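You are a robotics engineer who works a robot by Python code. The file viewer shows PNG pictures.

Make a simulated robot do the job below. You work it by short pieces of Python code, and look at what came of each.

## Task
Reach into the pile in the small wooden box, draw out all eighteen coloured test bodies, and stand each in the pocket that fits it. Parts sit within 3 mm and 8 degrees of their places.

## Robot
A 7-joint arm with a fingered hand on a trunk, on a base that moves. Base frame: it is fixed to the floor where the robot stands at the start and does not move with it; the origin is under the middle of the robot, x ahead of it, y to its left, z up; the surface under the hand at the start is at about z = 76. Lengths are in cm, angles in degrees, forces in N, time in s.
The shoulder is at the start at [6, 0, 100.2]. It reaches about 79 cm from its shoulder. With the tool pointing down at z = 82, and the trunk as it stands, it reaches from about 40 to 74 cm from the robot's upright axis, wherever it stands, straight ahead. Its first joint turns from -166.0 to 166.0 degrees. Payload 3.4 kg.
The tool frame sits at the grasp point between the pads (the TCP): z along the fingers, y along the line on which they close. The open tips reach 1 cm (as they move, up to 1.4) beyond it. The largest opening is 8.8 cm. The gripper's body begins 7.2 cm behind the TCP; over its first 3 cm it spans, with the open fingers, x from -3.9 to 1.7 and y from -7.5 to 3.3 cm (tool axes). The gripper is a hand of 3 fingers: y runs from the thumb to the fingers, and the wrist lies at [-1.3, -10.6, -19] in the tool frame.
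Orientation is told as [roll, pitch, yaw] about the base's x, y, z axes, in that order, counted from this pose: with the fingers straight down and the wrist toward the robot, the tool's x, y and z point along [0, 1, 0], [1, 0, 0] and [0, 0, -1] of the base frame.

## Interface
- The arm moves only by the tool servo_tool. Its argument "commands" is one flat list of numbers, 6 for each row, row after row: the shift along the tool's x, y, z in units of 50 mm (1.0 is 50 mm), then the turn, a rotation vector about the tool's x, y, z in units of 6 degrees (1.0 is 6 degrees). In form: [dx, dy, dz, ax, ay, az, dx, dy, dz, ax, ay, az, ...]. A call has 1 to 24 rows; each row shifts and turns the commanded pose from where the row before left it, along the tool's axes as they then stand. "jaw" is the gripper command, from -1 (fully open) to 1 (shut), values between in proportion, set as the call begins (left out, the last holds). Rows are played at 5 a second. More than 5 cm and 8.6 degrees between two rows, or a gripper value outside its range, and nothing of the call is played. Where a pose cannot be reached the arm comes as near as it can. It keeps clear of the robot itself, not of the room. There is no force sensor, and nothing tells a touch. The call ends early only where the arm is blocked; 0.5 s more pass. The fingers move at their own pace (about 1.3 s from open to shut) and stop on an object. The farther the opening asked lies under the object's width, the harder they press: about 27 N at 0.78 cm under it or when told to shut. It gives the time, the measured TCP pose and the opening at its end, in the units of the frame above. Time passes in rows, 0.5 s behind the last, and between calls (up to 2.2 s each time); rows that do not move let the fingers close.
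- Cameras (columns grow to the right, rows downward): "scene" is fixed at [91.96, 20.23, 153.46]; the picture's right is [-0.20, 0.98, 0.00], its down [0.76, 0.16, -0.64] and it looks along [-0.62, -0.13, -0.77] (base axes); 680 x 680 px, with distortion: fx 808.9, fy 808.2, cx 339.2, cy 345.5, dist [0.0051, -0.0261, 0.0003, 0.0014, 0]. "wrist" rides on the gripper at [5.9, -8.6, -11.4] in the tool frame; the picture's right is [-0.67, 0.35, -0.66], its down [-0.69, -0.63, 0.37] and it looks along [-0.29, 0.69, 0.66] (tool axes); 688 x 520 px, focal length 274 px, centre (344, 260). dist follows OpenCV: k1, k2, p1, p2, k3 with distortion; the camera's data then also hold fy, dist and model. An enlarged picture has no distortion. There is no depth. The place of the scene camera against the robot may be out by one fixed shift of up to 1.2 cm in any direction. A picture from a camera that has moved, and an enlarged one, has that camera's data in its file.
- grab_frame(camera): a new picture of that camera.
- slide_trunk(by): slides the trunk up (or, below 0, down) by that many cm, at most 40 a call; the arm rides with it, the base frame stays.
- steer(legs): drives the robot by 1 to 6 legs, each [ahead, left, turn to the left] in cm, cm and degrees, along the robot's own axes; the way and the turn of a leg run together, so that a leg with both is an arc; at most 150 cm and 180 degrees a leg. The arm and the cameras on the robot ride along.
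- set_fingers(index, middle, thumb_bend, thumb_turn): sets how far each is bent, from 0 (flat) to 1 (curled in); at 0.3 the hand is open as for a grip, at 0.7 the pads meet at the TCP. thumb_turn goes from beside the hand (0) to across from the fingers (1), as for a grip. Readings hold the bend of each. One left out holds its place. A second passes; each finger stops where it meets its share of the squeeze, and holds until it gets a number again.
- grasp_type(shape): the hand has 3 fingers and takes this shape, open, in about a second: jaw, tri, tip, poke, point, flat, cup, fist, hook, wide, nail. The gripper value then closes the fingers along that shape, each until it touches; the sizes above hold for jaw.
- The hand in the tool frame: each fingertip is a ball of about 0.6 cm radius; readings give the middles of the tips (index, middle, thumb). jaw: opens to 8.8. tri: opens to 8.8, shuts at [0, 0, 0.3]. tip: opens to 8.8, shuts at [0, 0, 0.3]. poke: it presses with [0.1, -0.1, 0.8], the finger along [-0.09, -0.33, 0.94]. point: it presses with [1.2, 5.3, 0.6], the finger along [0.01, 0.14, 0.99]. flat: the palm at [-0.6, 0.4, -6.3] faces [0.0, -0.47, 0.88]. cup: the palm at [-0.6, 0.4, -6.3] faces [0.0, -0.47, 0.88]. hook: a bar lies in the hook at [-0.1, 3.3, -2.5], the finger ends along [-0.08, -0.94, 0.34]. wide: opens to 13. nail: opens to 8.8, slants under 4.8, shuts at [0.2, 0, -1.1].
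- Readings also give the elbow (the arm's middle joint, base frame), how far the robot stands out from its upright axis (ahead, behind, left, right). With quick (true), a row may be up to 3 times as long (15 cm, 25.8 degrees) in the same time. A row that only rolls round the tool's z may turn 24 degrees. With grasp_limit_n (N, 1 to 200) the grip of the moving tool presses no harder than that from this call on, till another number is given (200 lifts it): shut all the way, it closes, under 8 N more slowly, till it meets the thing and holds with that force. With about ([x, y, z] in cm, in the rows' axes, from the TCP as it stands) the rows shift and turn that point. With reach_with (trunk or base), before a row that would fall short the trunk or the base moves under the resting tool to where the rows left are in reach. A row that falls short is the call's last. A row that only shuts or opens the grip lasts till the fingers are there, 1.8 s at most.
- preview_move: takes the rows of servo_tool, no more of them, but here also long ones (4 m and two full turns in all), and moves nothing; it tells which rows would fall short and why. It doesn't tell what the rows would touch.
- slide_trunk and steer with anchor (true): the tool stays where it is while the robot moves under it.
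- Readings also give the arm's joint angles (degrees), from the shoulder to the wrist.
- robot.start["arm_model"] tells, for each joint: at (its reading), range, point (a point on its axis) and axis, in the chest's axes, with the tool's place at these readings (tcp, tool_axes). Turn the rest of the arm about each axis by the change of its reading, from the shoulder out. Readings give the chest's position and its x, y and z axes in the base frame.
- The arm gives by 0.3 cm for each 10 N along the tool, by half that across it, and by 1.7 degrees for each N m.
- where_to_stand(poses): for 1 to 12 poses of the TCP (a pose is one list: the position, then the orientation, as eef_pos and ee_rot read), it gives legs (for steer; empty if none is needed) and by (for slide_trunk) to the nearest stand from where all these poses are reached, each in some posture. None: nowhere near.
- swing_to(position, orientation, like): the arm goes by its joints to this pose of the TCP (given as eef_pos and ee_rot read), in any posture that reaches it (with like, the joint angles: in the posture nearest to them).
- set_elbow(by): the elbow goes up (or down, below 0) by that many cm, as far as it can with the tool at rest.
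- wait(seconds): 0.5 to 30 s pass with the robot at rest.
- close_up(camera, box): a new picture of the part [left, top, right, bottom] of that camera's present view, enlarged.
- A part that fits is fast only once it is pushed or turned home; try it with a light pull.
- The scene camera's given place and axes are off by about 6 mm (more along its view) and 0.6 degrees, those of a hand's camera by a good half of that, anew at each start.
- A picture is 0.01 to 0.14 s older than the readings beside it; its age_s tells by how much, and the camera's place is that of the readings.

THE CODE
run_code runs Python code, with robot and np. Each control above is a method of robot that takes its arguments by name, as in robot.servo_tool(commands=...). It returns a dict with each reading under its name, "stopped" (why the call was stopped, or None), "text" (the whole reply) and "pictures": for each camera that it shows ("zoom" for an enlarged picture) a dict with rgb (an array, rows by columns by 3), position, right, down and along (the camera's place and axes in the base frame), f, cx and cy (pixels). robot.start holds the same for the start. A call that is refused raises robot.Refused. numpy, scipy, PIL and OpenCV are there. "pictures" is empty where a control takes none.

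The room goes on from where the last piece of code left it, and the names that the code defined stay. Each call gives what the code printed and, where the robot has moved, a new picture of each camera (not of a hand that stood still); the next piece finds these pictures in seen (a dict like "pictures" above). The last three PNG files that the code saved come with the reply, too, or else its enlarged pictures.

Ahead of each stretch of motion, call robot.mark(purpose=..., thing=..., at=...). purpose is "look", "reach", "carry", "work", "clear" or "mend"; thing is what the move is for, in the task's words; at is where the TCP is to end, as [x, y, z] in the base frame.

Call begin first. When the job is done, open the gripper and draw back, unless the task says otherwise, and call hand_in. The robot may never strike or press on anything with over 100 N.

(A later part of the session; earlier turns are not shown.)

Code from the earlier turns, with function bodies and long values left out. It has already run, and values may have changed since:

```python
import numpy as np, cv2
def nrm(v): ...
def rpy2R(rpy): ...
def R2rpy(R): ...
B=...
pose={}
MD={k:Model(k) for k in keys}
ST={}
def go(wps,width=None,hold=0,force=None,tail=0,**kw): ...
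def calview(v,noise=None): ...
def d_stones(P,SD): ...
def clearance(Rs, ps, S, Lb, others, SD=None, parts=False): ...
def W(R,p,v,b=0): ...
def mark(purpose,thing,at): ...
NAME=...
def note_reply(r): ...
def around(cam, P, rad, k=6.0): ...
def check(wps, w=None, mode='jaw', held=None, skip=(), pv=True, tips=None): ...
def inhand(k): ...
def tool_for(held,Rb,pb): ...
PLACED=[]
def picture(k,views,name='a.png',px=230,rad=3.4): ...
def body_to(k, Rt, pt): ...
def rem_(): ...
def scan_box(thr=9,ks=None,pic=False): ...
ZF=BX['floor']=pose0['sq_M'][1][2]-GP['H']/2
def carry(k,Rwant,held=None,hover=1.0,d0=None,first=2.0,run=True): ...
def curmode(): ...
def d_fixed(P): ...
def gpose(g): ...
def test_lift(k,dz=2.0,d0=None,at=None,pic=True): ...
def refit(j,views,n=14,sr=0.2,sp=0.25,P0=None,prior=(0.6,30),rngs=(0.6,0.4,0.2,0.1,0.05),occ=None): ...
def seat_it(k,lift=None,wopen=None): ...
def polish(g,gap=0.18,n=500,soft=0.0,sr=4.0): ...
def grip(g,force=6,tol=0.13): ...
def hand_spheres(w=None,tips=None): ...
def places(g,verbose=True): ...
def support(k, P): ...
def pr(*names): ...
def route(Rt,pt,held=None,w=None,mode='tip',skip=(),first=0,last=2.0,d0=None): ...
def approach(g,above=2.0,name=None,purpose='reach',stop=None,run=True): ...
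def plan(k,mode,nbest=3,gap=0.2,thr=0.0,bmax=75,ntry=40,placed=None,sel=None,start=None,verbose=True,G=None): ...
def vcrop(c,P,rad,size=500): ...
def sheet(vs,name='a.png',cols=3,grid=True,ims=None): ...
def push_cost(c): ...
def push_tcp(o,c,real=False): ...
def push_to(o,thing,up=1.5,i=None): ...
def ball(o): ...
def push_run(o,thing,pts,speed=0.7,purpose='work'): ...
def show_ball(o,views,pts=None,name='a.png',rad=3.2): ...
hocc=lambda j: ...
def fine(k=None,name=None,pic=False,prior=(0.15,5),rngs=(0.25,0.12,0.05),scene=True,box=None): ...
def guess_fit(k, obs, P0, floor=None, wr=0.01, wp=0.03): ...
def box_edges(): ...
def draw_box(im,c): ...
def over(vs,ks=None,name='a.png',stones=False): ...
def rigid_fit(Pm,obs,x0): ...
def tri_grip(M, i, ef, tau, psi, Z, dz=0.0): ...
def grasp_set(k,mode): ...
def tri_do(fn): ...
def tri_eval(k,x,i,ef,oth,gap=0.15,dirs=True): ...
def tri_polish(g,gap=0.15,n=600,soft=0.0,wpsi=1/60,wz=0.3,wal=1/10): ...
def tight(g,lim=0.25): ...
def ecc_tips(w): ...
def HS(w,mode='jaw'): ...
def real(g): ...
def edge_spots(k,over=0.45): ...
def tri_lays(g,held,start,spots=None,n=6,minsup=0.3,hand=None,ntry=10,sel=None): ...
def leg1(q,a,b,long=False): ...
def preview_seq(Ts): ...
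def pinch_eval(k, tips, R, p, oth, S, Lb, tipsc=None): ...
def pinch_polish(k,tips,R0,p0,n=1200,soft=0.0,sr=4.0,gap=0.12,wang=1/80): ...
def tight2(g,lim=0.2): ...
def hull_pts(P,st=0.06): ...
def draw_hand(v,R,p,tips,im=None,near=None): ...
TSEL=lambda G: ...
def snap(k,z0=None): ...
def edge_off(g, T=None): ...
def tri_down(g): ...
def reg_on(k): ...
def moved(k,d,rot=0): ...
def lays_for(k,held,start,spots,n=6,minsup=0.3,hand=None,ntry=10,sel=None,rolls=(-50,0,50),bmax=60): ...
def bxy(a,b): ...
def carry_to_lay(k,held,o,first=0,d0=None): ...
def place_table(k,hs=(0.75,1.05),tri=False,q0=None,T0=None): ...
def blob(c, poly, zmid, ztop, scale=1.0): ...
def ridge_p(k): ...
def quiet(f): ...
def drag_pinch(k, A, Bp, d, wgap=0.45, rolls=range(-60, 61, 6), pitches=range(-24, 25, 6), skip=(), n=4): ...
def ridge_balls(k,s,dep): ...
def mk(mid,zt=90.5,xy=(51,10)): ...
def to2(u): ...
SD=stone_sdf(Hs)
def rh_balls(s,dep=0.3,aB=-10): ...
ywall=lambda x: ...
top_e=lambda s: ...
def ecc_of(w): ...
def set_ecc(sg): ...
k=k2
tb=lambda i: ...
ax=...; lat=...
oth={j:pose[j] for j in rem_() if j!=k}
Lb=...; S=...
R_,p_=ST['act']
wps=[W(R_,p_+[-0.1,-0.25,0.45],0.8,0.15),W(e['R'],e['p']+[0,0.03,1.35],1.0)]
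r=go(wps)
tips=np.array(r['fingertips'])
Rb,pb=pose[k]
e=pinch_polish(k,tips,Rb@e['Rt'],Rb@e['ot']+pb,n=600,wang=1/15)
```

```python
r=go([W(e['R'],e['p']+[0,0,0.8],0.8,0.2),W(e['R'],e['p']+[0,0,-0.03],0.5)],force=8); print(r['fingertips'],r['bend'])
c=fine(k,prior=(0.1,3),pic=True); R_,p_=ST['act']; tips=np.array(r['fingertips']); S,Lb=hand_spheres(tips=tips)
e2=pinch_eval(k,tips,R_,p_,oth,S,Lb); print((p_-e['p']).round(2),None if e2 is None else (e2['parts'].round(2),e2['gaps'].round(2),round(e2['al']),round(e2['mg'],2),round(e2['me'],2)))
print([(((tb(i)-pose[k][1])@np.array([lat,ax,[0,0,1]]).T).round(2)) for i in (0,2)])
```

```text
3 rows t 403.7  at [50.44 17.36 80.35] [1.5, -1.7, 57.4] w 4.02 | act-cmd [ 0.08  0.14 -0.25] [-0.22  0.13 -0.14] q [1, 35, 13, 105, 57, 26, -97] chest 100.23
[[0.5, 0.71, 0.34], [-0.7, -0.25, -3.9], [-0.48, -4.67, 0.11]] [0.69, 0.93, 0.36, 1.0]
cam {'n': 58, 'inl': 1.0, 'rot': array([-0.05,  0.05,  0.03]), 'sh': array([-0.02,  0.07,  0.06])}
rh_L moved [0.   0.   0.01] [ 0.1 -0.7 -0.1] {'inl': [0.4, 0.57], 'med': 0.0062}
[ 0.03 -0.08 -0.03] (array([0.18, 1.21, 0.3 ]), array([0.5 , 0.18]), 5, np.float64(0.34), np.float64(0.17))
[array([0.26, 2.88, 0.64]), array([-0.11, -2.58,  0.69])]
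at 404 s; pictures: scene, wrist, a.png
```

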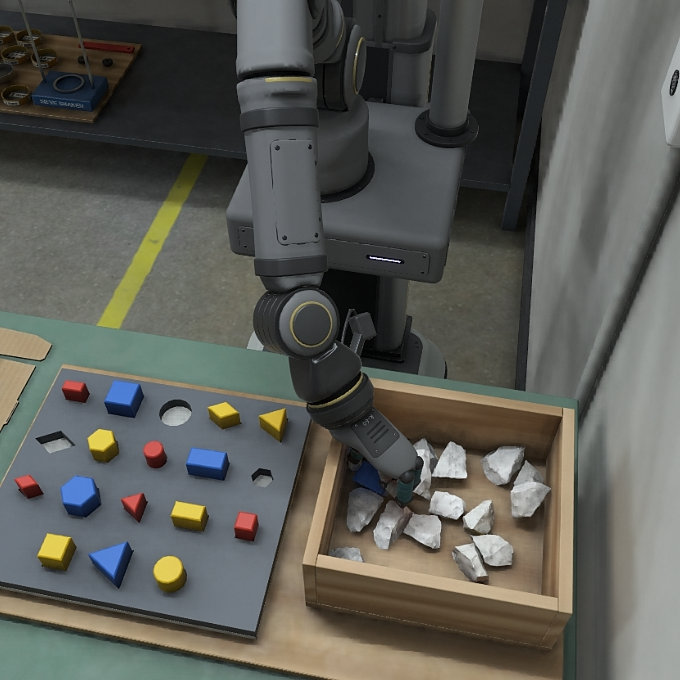

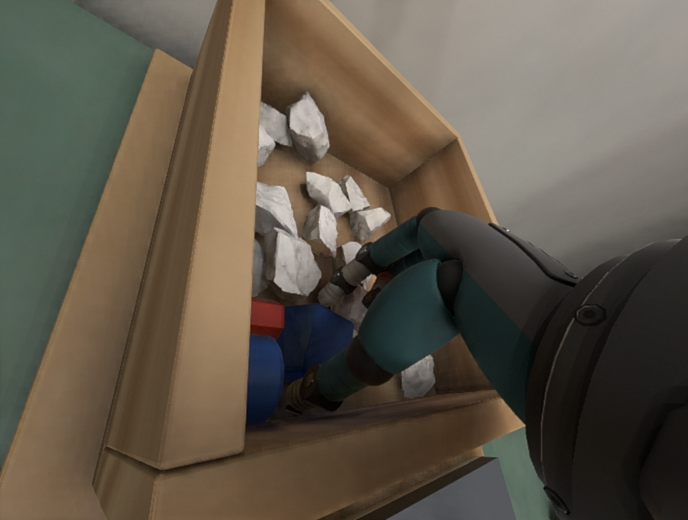

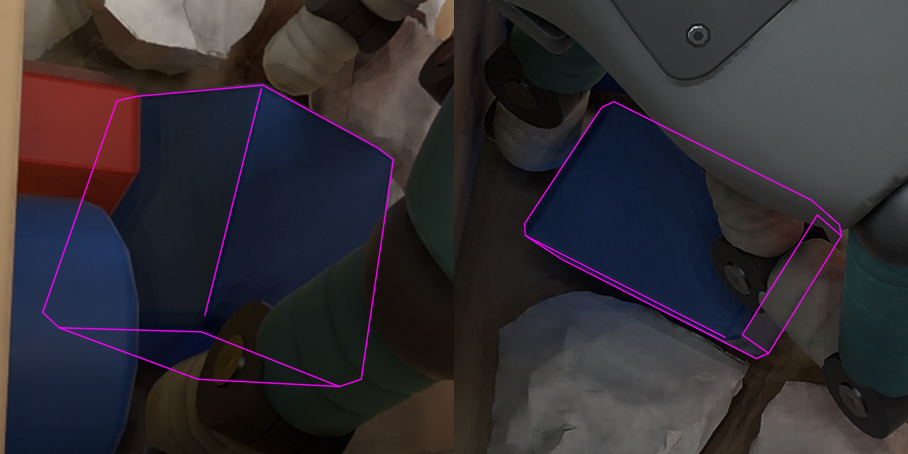

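```python
r=robot.set_fingers(index=0.84,thumb_bend=0.5); note_reply(r); print(r['fingertips'],r['bend'],r['width'])
t=np.array(r['fingertips']); print('between',np.linalg.norm(t[0]-t[2])-1.2)
if np.linalg.norm(t[0]-t[2])-1.2<3.6: held=test_lift(k,1.8,at=(48.8,-20.7,81.2))
```

```text
[[0.6, 0.5, 0.27], [-0.7, -0.25, -3.9], [-0.2, -3.84, 0.35]] [0.7, 0.93, 0.37, 1.0] 2.91
between 3.2138418639548014
cam {'n': 55, 'inl': 1.0, 'rot': array([-0.05,  0.05,  0.07]), 'sh': array([-0.04,  0.06,  0.05])}
rh_L moved [0.03 0.03 0.02] [-1.6  0.1 -1.2] {'inl': [0.15, 0.38], 'med': 0.0028}
2 rows t 405.6  at [50.39 17.54 82.12] [1.5, -1.7, 57.4] w 2.91 | act-cmd [ 0.03  0.33 -0.29] [-0.19  0.18 -0.16] q [0, 32, 12, 105, 54, 28, -94] chest 100.23
[[0.51, 0.51, 0.33], [-0.7, -0.25, -3.9], [-0.2, -3.84, 0.35]]
cam {'n': 78, 'inl': 1.0, 'rot': array([-0.01, -0.01,  0.09]), 'sh': array([ 0.01, -0.05, -0.  ])}
rh_L moved [0.11 0.33 0.14] [-2.   1.9  0.1] {'inl': [0.43, 0.46], 'med': 0.0072}
slip [ 0.12  0.37 -0.12] [2.7 0.5 0.1]
at 406 s; pictures: scene, wrist, a.png
```

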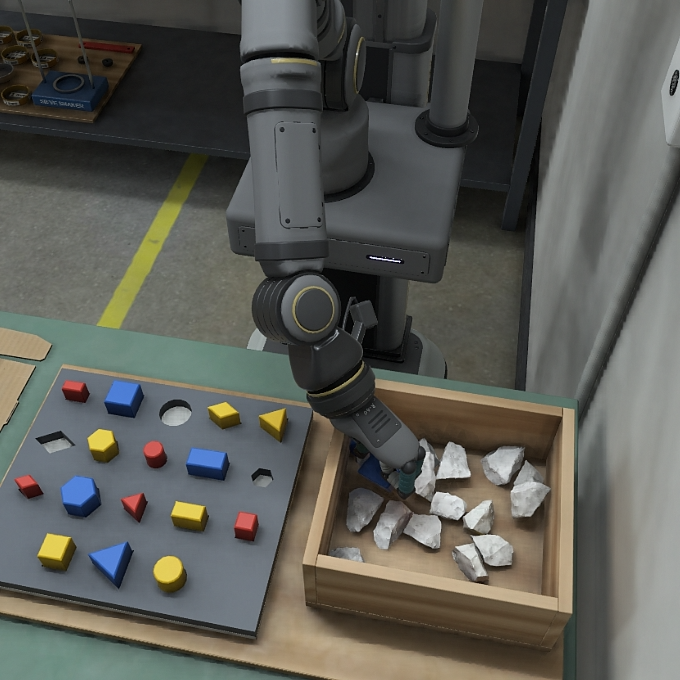

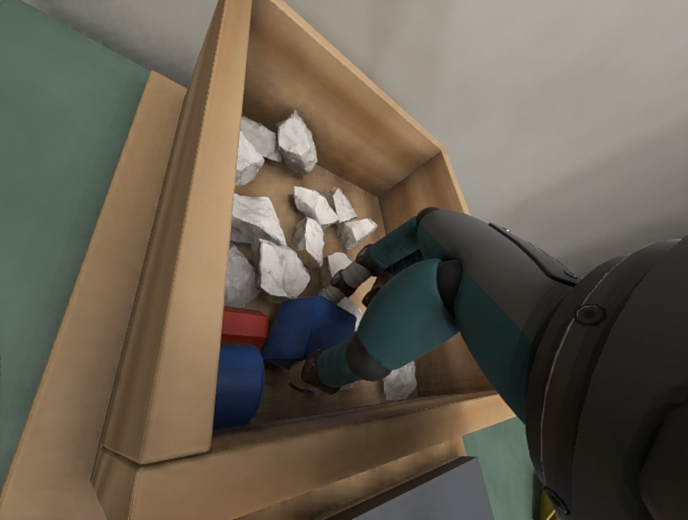

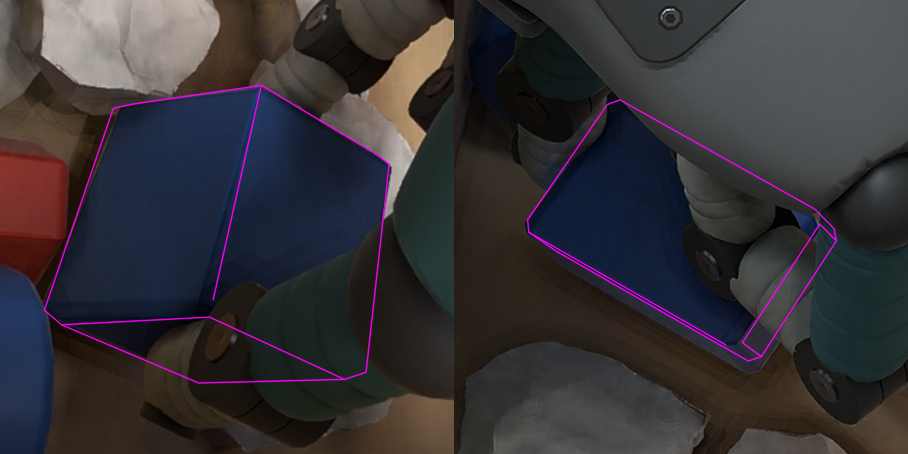

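```python
R_,p_=ST['act']; c=ST['wview']; cs=calview(around('scene',pose[k][1],3.5))
refit(k,[c,cs],sr=0.08,sp=0.2,n=14,occ=hocc(k)); picture(k,[c,cs]); held=inhand(k)
print([(((tb(i)-pose[k][1])@pose[k][0]).round(2)) for i in (0,2)], (MD[k].V@pose[k][0].T+pose[k][1])[:,2].min().round(2))
tipsO=np.array(ST['r']['fingertips']); tipsO[0,1]+=0.5; tipsO[2,1]-=0.6
sp=[(tuple(bxy(a,b)[:2]),B['yaw']+yw) for a,b in [(-10.8,0),(-11.2,0),(-10.8,1),(-11,-1),(-9.5,0),(-3,-12.5),(-3,-13.3),(-2,11.5),(-3,12),(-6,-13),(-6,-13.5),(-5,-13.5),(0,-13),(-1.5,-13.5)] for yw in (0,90)]
L=lays_for(k,held,(ST['q'],ST['act']),sp,hand=hand_spheres(tips=tipsO),n=6)
```

```text
rh_L [49.35 16.16 81.33] moved [-0. -0.  0.] 0 {'inl': [0.42, 0.47], 'med': 0.0076} lowest 1.76
[array([-0.45, -0.46,  2.19]), array([-0.21,  0.  , -2.19])] 80.04
[ 49.8 -21.2] lay [ 2. -5. 78.] sup 0.7 total 0.81 rh_L tip cost 0.37 cl 0.33 al 9 cv 0 mg 0.60/0.45 beta 40 h 0.75 w 2.38 lift 0.1 pick [-50  21   1] place [ 40   0 -37]
      [  34.   62.   -4.   53.   41.   89. -124.] [-38.  54. -58. 109.  19.  10. -38.] [ 35.  36.  -5. 112. 108.  37. -85.]
[ 51.8 -20.2] lay [ 2. -5. 78.] sup 0.3 total 1.00 rh_L tip cost 0.58 cl 0.37 al 8 cv 0 mg 0.90/0.31 beta 40 h 1.05 w 2.38 lift 0.1 pick [-50  21   1] place [ 40   0 -37]
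      [  33.   66.   -3.   46.   41.   90. -120.] [-37.  56. -57. 103.  18.  13. -36.] [ 36.  37.  -4. 112. 108.  37. -86.]
[ 51.8 -20.9] lay [ 2. -5. 78.] sup 0.7 total 1.04 rh_L tip cost 0.60 cl 0.40 al 8 cv 0 mg 0.90/0.31 beta 35 h 1.05 w 2.38 lift 0.1 pick [-55  21   1] place [ 35   0 -37]
      [  33.   68.   -4.   43.   41.   91. -120.] [-40.  61. -61. 104.  22.  10. -39.] [ 30.  35.  -8. 112. 108.  33. -85.]
[ 48.8 -20.7] lay [ 2. -5. 78.] sup 0.7 total 1.04 rh_L tip cost 0.60 cl 0.30 al 9 cv 0 mg 0.60/0.45 beta 40 h 0.75 w 2.38 lift 0.1 pick [-50  21   1] place [ 40   0 -37]
      [  34.   59.   -5.   59.   41.   87. -126.] [-40.  53. -58. 111.  17.   8. -37.] [ 36.  36.  -4. 112. 108.  36. -85.]
[ 49.8 -21.2] lay [  2.  -5. -12.] sup 0.7 total 1.22 rh_L tip cost 0.84 cl 0.42 al 9 cv 0 mg 1.25/0.45 beta 55 h 1.40 w 2.38 lift 0.1 pick [-35  21 -89] place [ 55   0 -37]
      [  33.   31.    0.  109.   90.   15. -104.] [  2.  80. -57.  34.  25.  95.  43.] [ 30.  46. -17. 109. 115.  59. -80.]
[ 48.8 -21.2] lay [ 2. -5. 78.] sup 0.7 total 1.32 rh_L tip cost 0.87 cl 0.40 al 8 cv 0 mg 0.90/0.31 beta 35 h 1.05 w 2.38 lift 0.1 pick [-55  21   1] place [ 35   0 -37]
      [  34.   60.   -5.   58.   41.   88. -126.] [-43.  58. -61. 112.  24.   6. -42.] [ 30.  35.  -9. 112. 108.  33. -85.]
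at 406 s; pictures: a.png
```

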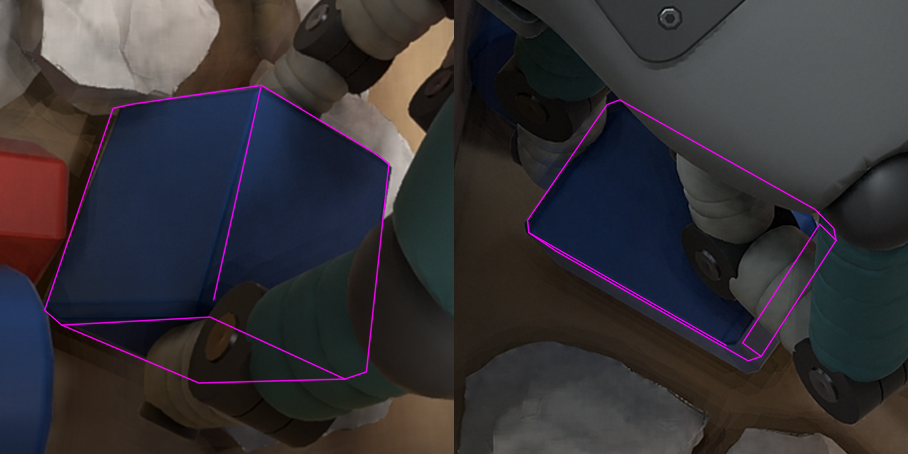

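```python
o=L[0]; g2=o[3]; preview_seq([o[2],(g2['R'],g2['p']),(g2['Rp'],g2['pp'])])
P=carry_to_lay(k,held,o,first=1.0)
Rt_,pt_=tool_for(inhand(k),*P); placed={j:pose[j] for j in PLACED}
print(clearance(Rt_[None],pt_[None],*hand_spheres(tips=tipsO),placed,None,parts=True)[0].round(2), support(k,P))
```

```text
10 chain: every row is in reach
path height 91 room 0.85
rows 13 hand: fixed 0.83@6% bodies 1.40@0% stones 1.22@0% | body (after 4 cm): [0.7  1.79 2.96] | ik 0.01 arm 3.9 q [35, 62, -3, 52, 39, 90, -123] | every row is in reach
13 rows t 408.9  at [ 50.13 -19.65  82.4 ] [2.4, -5.3, 77.8] w 2.9 | act-cmd [-0.17  0.24  0.06] [-0.2   0.28 -0.2 ] q [35, 61, -2, 54, 39, 89, -123] chest 100.41
[[0.51, 0.51, 0.33], [-0.7, -0.25, -3.9], [-0.2, -3.84, 0.35]]
cam {'n': 518, 'inl': 0.81, 'rot': array([ 0.01,  0.03, -0.14]), 'sh': array([ 0.04,  0.06, -0.12])} body {'inl': [0.71, 0.57], 'med': 0.0044}
off [-0.13  0.11  0.77] [ 3.7 -0.3 -2.6]
[1.25 2.55 9.  ] 0.6840205689010332
at 409 s; pictures: scene, wrist, a.png
```

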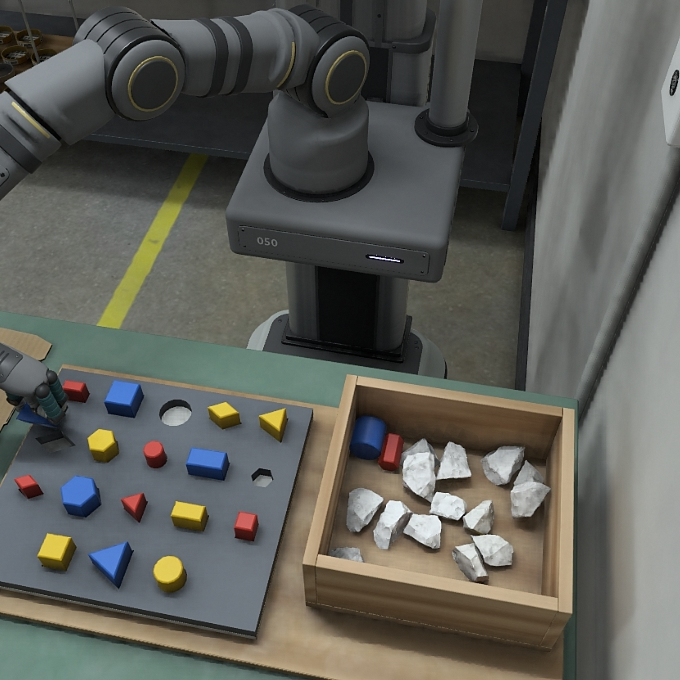

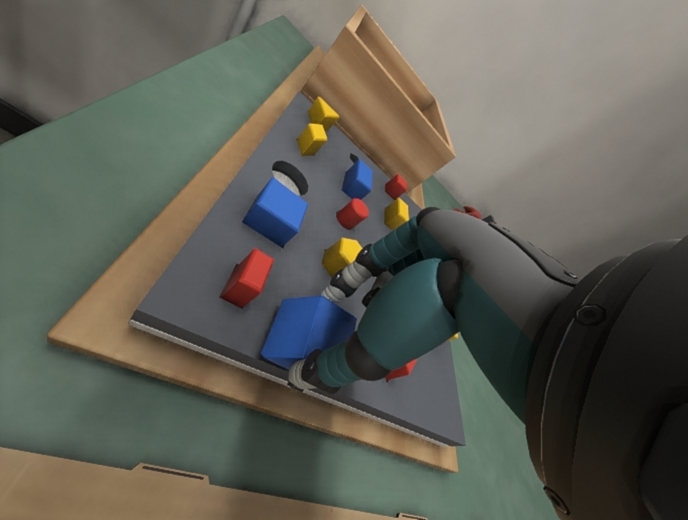

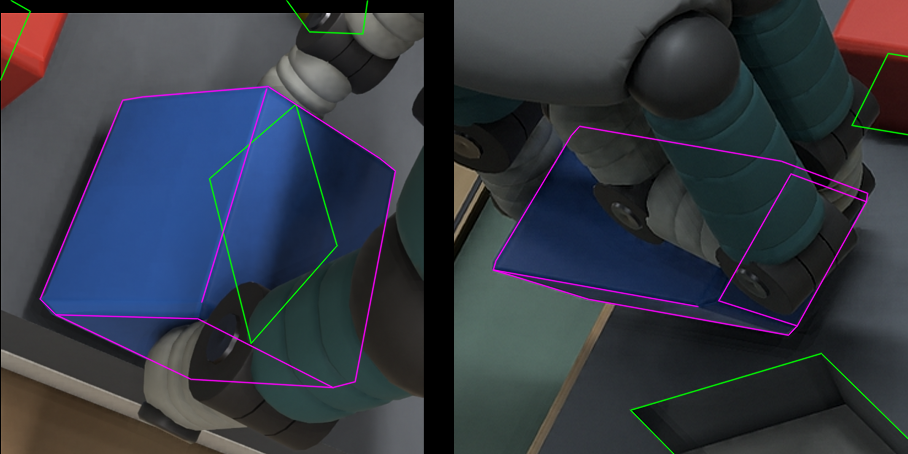

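```python
go([(*body_to(k,P[0],P[1]+[0,0,0.35]),1.0,0.2),(*body_to(k,P[0],P[1]+[0,0,-0.02]),0.5)]); pose[k]=P
R_,p_=ST['act']; mark('clear',NAME[k],p_+[0,0,2.2])
r=robot.set_fingers(index=0.63,thumb_bend=0.3); note_reply(r); print(r['fingertips'],r['bend'])
t=np.array(r['fingertips']); print('between',np.linalg.norm(t[0]-t[2])-1.2); assert np.linalg.norm(t[0]-t[2])-1.2>3.8
go([W(R_,p_+[0,0,2.2],2.0)])
c=fine(k,prior=(0.3,8),pic=True); snap(k); print((pose[k][1]-P[1]).round(2),support(k,pose[k]))
G=plan(k,'tip',nbest=5,gap=0.22,thr=0.12,bmax=60,sel=lambda G:(G['al']<13)&(G['ml']>0.25)&(G['mg']>0.4))
```

```text
3 rows t 409.9  at [ 50.41 -19.65  81.33] [1.9, -1.9, 80.1] w 2.9 | act-cmd [ 0.05  0.26 -0.12] [ 0.13  0.05 -0.49] q [34, 61, -3, 54, 37, 87, -124] chest 100.41
[[0.49, 1.47, 0.3], [-0.7, -0.25, -3.9], [-0.45, -5.01, 0.17]] [0.63, 0.93, 0.36, 1.0]
between 5.3491144439534715
2 rows t 412.0  at [ 50.39 -19.67  83.57] [1.8, -1.9, 80.1] w 4.74 | act-cmd [ 0.    0.25 -0.14] [-0.28 -0.13 -0.55] q [33, 59, -3, 54, 36, 88, -123] chest 100.41
cam {'n': 489, 'inl': 0.85, 'rot': array([ 0.06,  0.11, -0.09]), 'sh': array([-0.09,  0.14, -0.13])}
rh_L moved [ 0.18  0.15 -0.02] [ 1.3 -0.6 -0.5] {'inl': [0.47, 0.54], 'med': 0.0064}
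snap [0.   0.   0.02] 1.5
[0.18 0.15 0.  ] 0.699372275554289
rh_L tip cost 0.43 cl 0.32 al 9 cv 0 mg 0.60/0.45 beta 40 h 0.75 w 2.38 lift 0.1 pick [-50  21   0] place [ 40   0 -37]
      [-38.  54. -57. 108.  15.  10. -34.] [ 40.  37.   0. 112. 107.  35. -86.]
rh_L tip cost 0.97 cl 0.26 al 9 cv 0 mg 0.60/0.45 beta 55 h 0.75 w 2.38 lift 0.1 pick [-35  21   0] place [ 55   0 -37]
      [-22.  43. -44. 103.  13.  18. -37.] [ 45.  44.   1. 109. 108.  50. -84.]
rh_L tip cost 1.32 cl 0.40 al 8 cv 0 mg 0.90/0.31 beta -30 h 1.05 w 2.38 lift 0.1 pick [60 21  0] place [-30   0  38]
      [ 42.  71.  -9.  51.  60.  85. -36.] [  18.   31.  -13.  115.  104.   30. -170.]
rh_L tip cost 1.76 cl 0.32 al 8 cv 0 mg 0.60/0.31 beta -45 h 0.75 w 2.38 lift 0.1 pick [45 21  0] place [-45   0  38]
      [ 36.  64. -14.  57.  55.  79. -42.] [ -34.   63.  -68.  124.  142.   62. -170.]
at 412 s; pictures: scene, wrist, a.png
```

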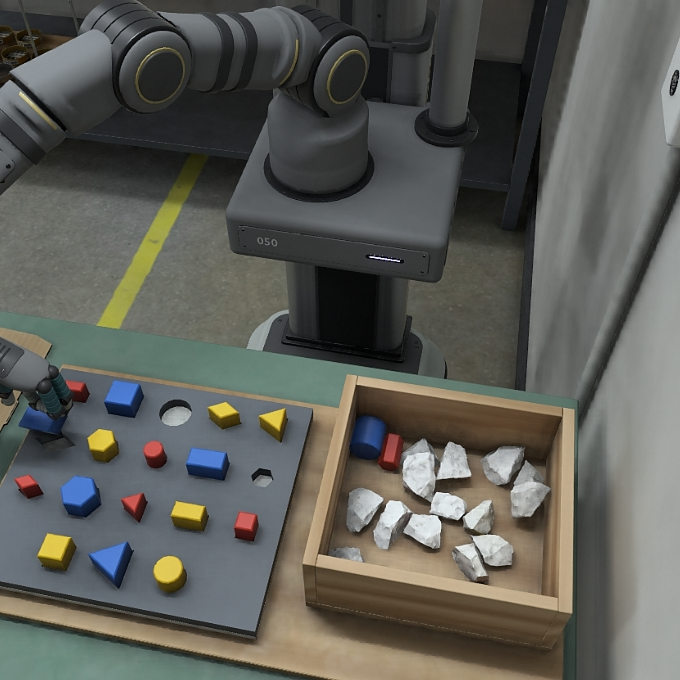

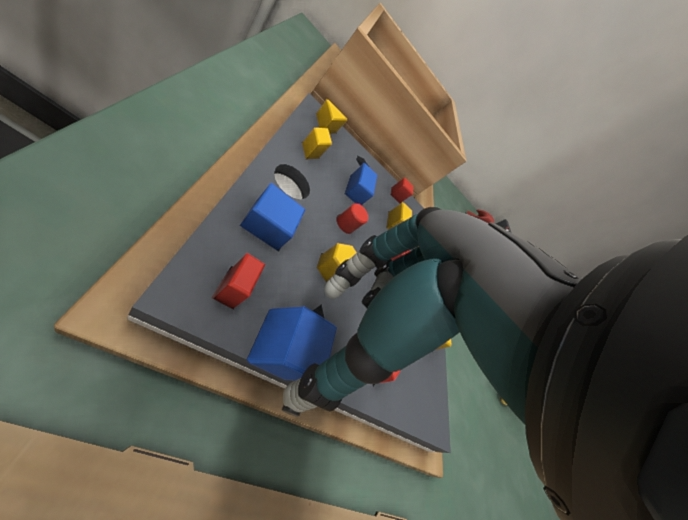

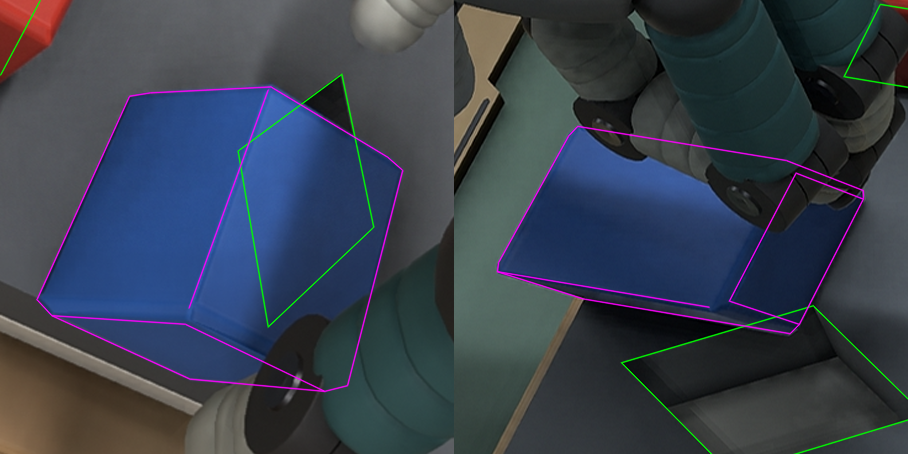

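```python
pr('curmode'); print(curmode(),ST['r'].get('shape'))
cbox=scan_box()
g=G[0]; g=dict(g,**{a:v for a,v in polish(g,gap=0.22,sr=2.0).items() if a not in('Rp','pp')}); tight(g,0.35); PL=places(g)
Rg,pg=gpose(g); tgt=pg+g['d1']*2.0; wps=route(Rg,tgt,w=g['wo'],mode='tip'); check(wps,w=g['wo'],mode='tip'); check(wps,pv=False); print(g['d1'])
```

```text
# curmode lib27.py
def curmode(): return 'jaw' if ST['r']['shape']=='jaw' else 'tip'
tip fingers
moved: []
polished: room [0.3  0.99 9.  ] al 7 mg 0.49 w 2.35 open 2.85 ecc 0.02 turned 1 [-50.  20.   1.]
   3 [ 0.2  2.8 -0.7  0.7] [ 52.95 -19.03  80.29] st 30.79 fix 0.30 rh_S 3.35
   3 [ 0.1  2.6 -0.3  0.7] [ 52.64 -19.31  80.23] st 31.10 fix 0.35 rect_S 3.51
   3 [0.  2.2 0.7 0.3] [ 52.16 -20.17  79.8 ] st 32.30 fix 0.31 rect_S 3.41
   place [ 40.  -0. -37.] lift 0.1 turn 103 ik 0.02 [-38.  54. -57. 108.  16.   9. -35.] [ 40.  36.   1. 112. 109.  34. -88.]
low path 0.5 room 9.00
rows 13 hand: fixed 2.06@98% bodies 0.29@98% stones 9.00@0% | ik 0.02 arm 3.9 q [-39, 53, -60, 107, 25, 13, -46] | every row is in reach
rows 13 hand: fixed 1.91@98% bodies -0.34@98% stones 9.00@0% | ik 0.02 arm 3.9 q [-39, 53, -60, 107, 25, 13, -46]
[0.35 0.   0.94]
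at 412 s; pictures: scene, wrist
```

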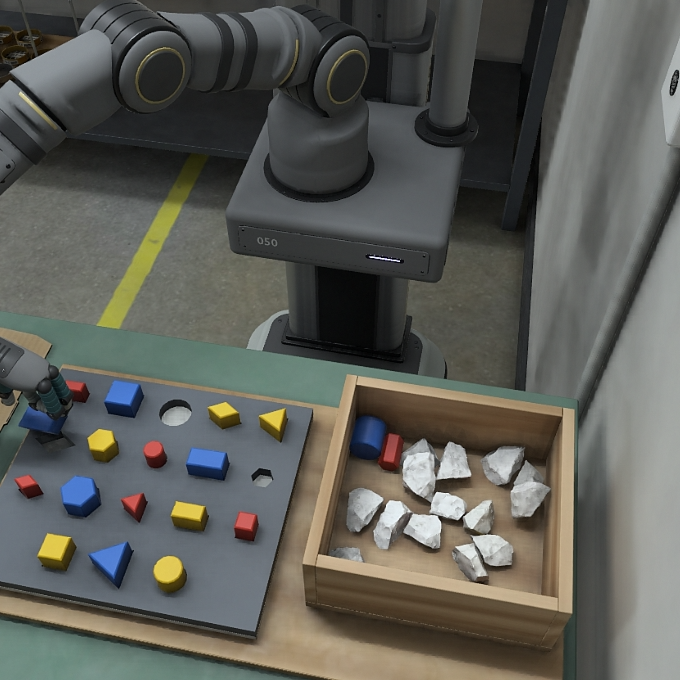

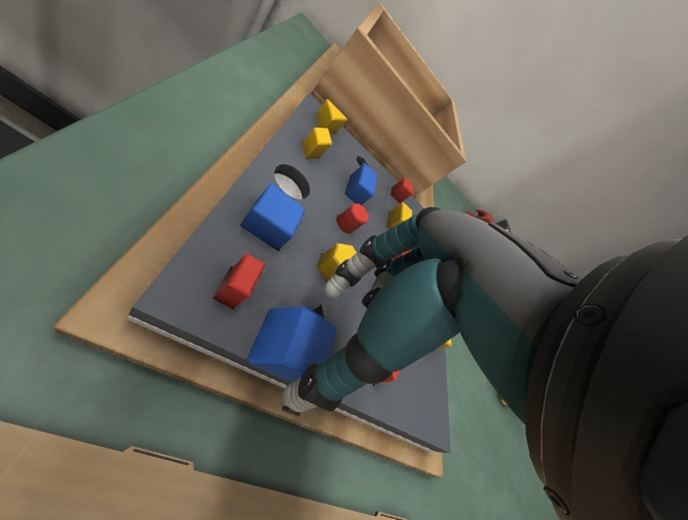

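```python
g=PL[0]; approach(g,above=2.2); print(ST['r']['fingertips'],ST['r']['shape']); c=fine(k,prior=(0.15,4),pic=True); snap(k); tight(g,0.3)
```

```text
low path 0.5 room 0.75
rows 13 hand: fixed 2.25@98% bodies 0.44@98% stones 9.00@0% | ik 0.02 arm 3.9 q [-39, 53, -60, 106, 25, 13, -46] | every row is in reach
13 rows t 415.1  at [ 51.18 -19.79  83.26] [-49.5, 20.2, 1.1] w 2.82 | act-cmd [ 0.14  0.26 -0.07] [-0.2 -0.  -0.1] q [-39, 53, -60, 106, 24, 13, -45] chest 100.38
[[-0.01, 1.96, 0.31], [-0.78, -0.26, -4.02], [-0.02, -2.05, 0.26]] tip
cam {'n': 320, 'inl': 0.9, 'rot': array([ 0.14,  0.31, -0.27]), 'sh': array([-0.2 ,  0.12,  0.03])}
rh_L moved [0.02 0.   0.02] [-0.   0.9 -0.2] {'inl': [0.67, 0.34], 'med': 0.0058}
snap [ 0.    0.   -0.02] 0.9
   3 [ 0.2  2.8 -0.7  0.7] [ 52.98 -19.03  80.29] st 30.79 fix 0.30 rh_S 3.32
   3 [0.  2.2 0.7 0.3] [ 52.18 -20.17  79.8 ] st 32.30 fix 0.29 hex_M 3.41
at 415 s; pictures: scene, wrist, a.png
```

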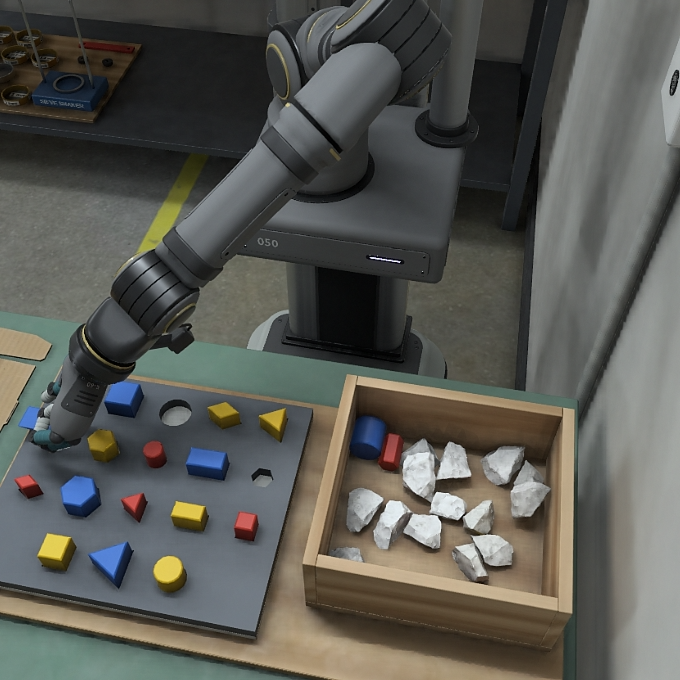

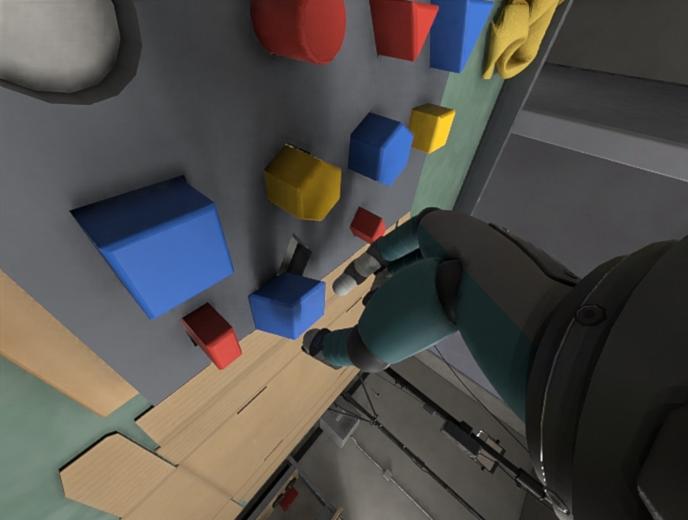

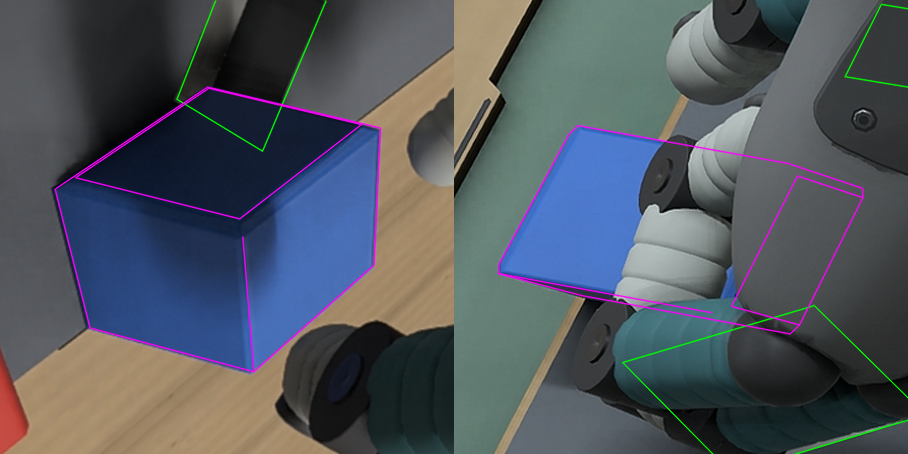

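```python
r=grip(g,force=8)
held=test_lift(k,1.3)
```

```text
room [0.29 1.01 9.  ]
4 rows t 416.4  at [ 50.23 -19.76  80.94] [-49.8, 20.3, 0.6] w 2.82 | act-cmd [-0.06  0.29 -0.09] [-0.04  0.29 -0.17] q [-39, 55, -58, 108, 25, 10, -44] chest 100.38
cam {'n': 215, 'inl': 0.92, 'rot': array([-0.01,  0.24, -0.38]), 'sh': array([-0.01,  0.14, -0.05])}
rh_L moved [-0.01 -0.02 -0.02] [ 0.8  0.  -0.2] {'inl': [0.22, 0.57], 'med': 0.0035}
reached (tool axes) [0.12 0.02 0.  ]
1 rows t 417.7  at [ 50.22 -19.74  80.93] [-49.8, 20.3, 0.6] w 1.83 | act-cmd [-0.07  0.32 -0.1 ] [-0.02  0.28 -0.16] q [-39, 55, -58, 108, 25, 10, -44] chest 100.38
planned 2.35 [[0.05, 1.49, 0.33], [-0.77, -0.29, -4.57], [-0.04, -1.66, 0.13]]
cam {'n': 221, 'inl': 0.89, 'rot': array([ 0.  ,  0.18, -0.22]), 'sh': array([-0.05,  0.15, -0.07])}
rh_L moved [ 0.   -0.    0.06] [ 1.   0.4 -1.1] {'inl': [0.42, 0.42], 'med': 0.0067}
2 rows t 418.6  at [ 50.13 -19.79  82.27] [-49.8, 20.3, 0.6] w 1.83 | act-cmd [-0.16  0.26 -0.06] [ 0.02  0.27 -0.21] q [-40, 54, -60, 108, 24, 11, -44] chest 100.38
[[0.05, 1.49, 0.33], [-0.8, -0.24, -5.04], [-0.04, -1.66, 0.13]]
cam {'n': 268, 'inl': 0.87, 'rot': array([-0.06,  0.25, -0.14]), 'sh': array([ 0.04,  0.21, -0.17])}
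rh_L moved [ 0.03  0.22 -0.2 ] [ 0.4 -1.8 -0.9] {'inl': [0.46, 0.63], 'med': 0.0064}
slip [0.03 0.02 0.02] [-0.9  0.7  1.9]
at 419 s; pictures: scene, wrist, a.png
```

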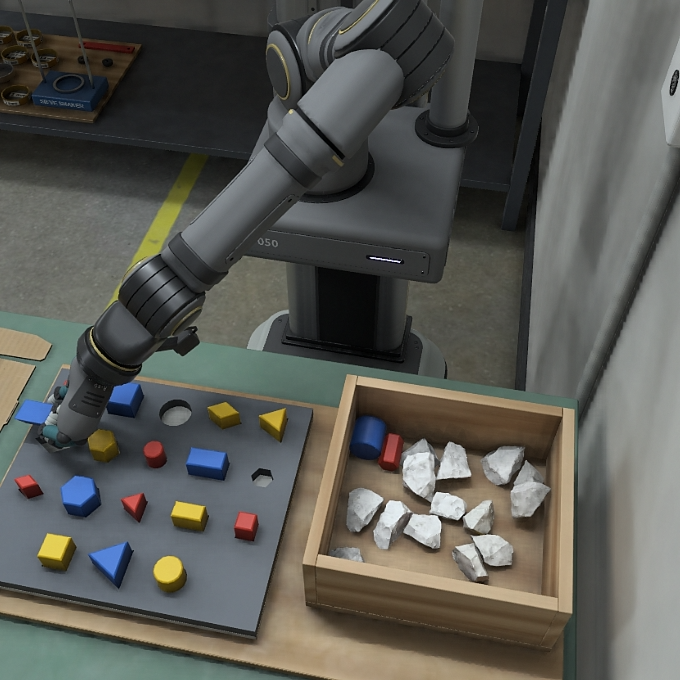

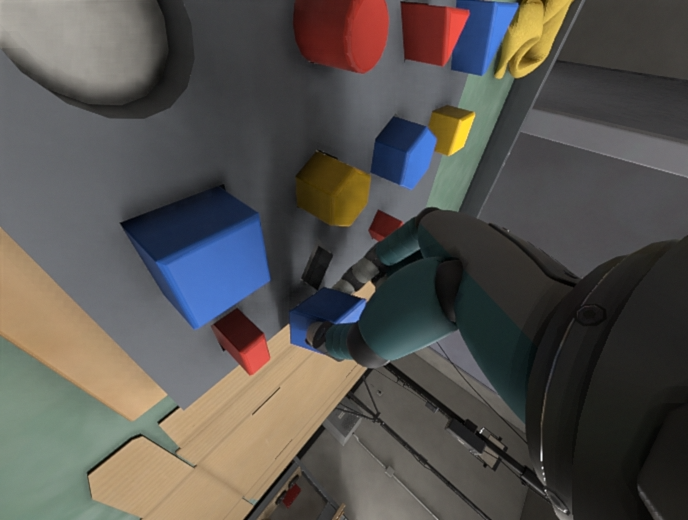

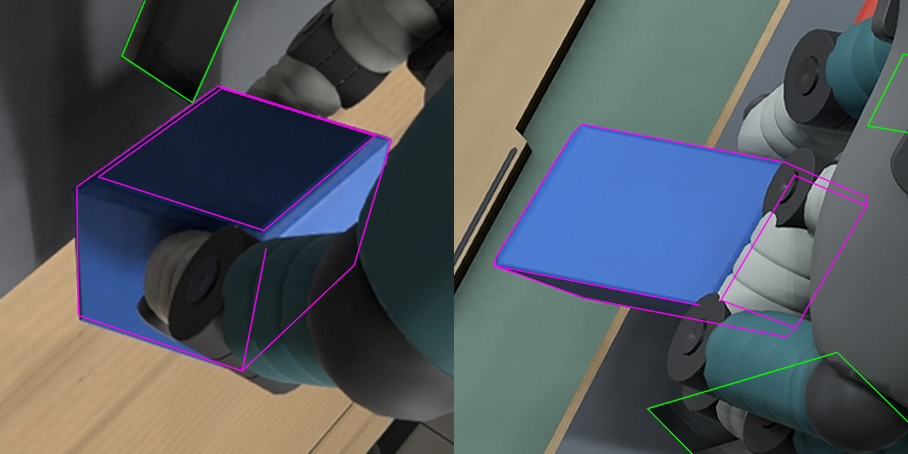

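```python
held=carry(k,g['Rp'],held,first=1.5)
```

```text
low path 0.5 room 1.06
rows 16 hand: fixed 1.45@0% bodies 1.73@0% stones 9.00@0% | ik 0.01 arm 3.9 q [38, 32, -2, 111, 101, 34, -82] | every row is in reach
16 rows t 422.4  at [ 51.43 -19.56  83.56] [37.3, -1.9, -35.2] w 1.83 | act-cmd [-0.14  0.4  -0.21] [-0.2   0.1  -0.22] q [33, 32, -7, 113, 104, 35, -82] chest 100.41
[[0.05, 1.49, 0.33], [-0.8, -0.24, -5.04], [-0.04, -1.66, 0.13]]
cam {'n': 541, 'inl': 0.7, 'rot': array([-0.04,  0.28, -0.08]), 'sh': array([ 0.  , -0.16,  0.12])} body {'inl': [0.51, 0.8], 'med': 0.0028}
off seat [array([-0.11, -0.23,  2.58]), array([-2.2 ,  0.6 ,  0.56])]
at 422 s; pictures: scene, wrist, a.png
```

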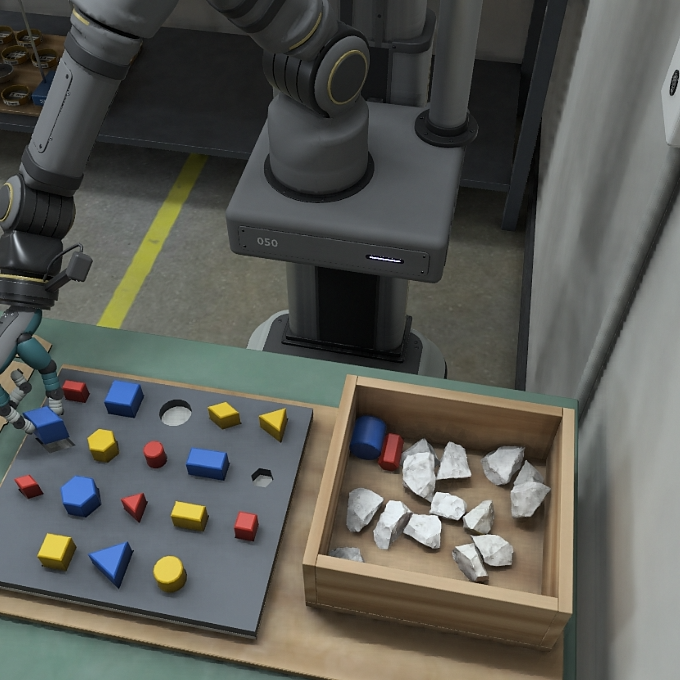

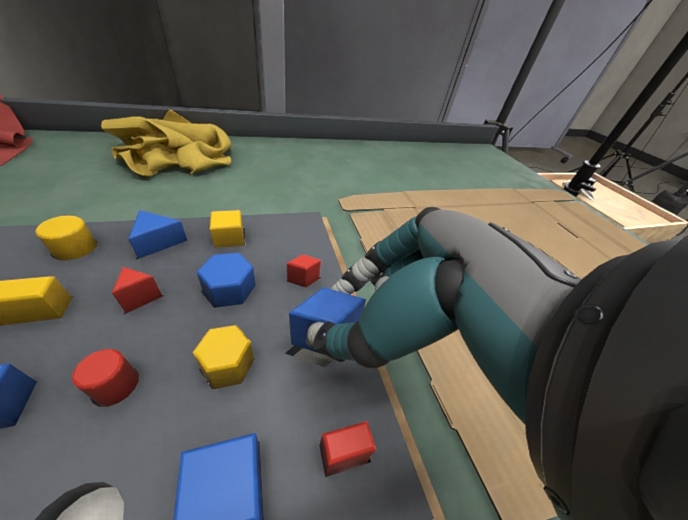

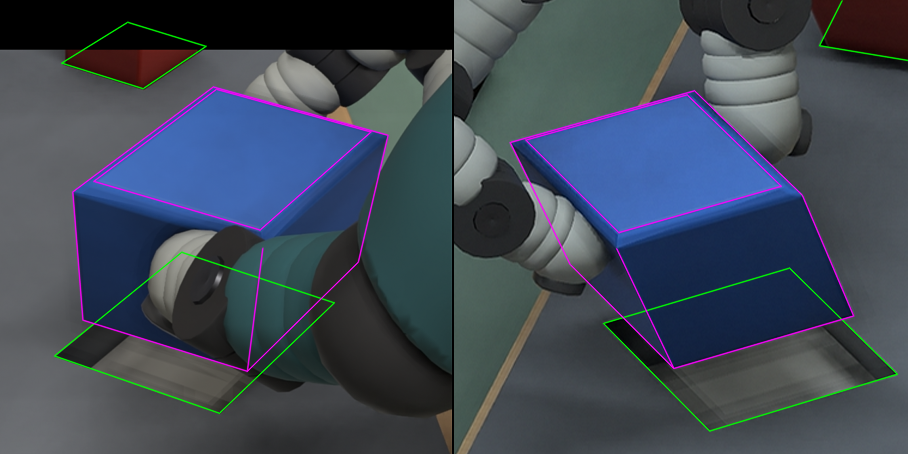

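```python
seat_it(k)
cs=scan_box()
for j in rem_(): refit(j,[cs],sr=0.03,sp=0.12,n=8,floor=ZF)
snap('hex_S',ZF)
ctr=np.array([47,18,79.3]); v=vcrop(cs,ctr,7,900)
over([v],stones=True,name='b.png'); sheet([v],'c.png',1)
for j in rem_(): print(j,pose[j][1].round(2),pose[j][0][:,2].round(2))
```

```text
lift 0.1 room 0.97
error before [-0.11 -0.23  2.58] [-2.2  0.6  0.6]
5 rows t 424.0  at [ 51.67 -19.61  81.08] [39.2, -1.0, -35.9] w 1.78 | act-cmd [ 0.    0.17 -0.21] [-0.33  0.32 -0.32] q [34, 37, -6, 111, 108, 37, -86] chest 100.41
cam {'n': 529, 'inl': 0.77, 'rot': array([ 0.07,  0.24, -0.03]), 'sh': array([-0.09, -0.07,  0.04])} body {'inl': [0.38, 0.47], 'med': 0.0037}
left [ 0.03 -0.1   0.02] [ 0.7  0.2 -0. ]
IN 16
moved: []
cyl_L [44.73 14.04 80.07] moved [ 0.02 -0.01  0.03] 1 {'inl': [0.88], 'med': 0.0061} lowest -0.0
hex_S [45.54 16.74 79.29] moved [-0.01 -0.    0.03] 1 {'inl': [0.68], 'med': 0.0055} lowest -0.0
snap [ 0.    0.   -0.03] 1.3
cyl_L [44.73 14.04 80.07] [ 1.   -0.01  0.05]
hex_S [45.54 16.74 79.26] [ 1.   -0.02  0.  ]
at 424 s; pictures: scene, wrist, b.png, c.png
```

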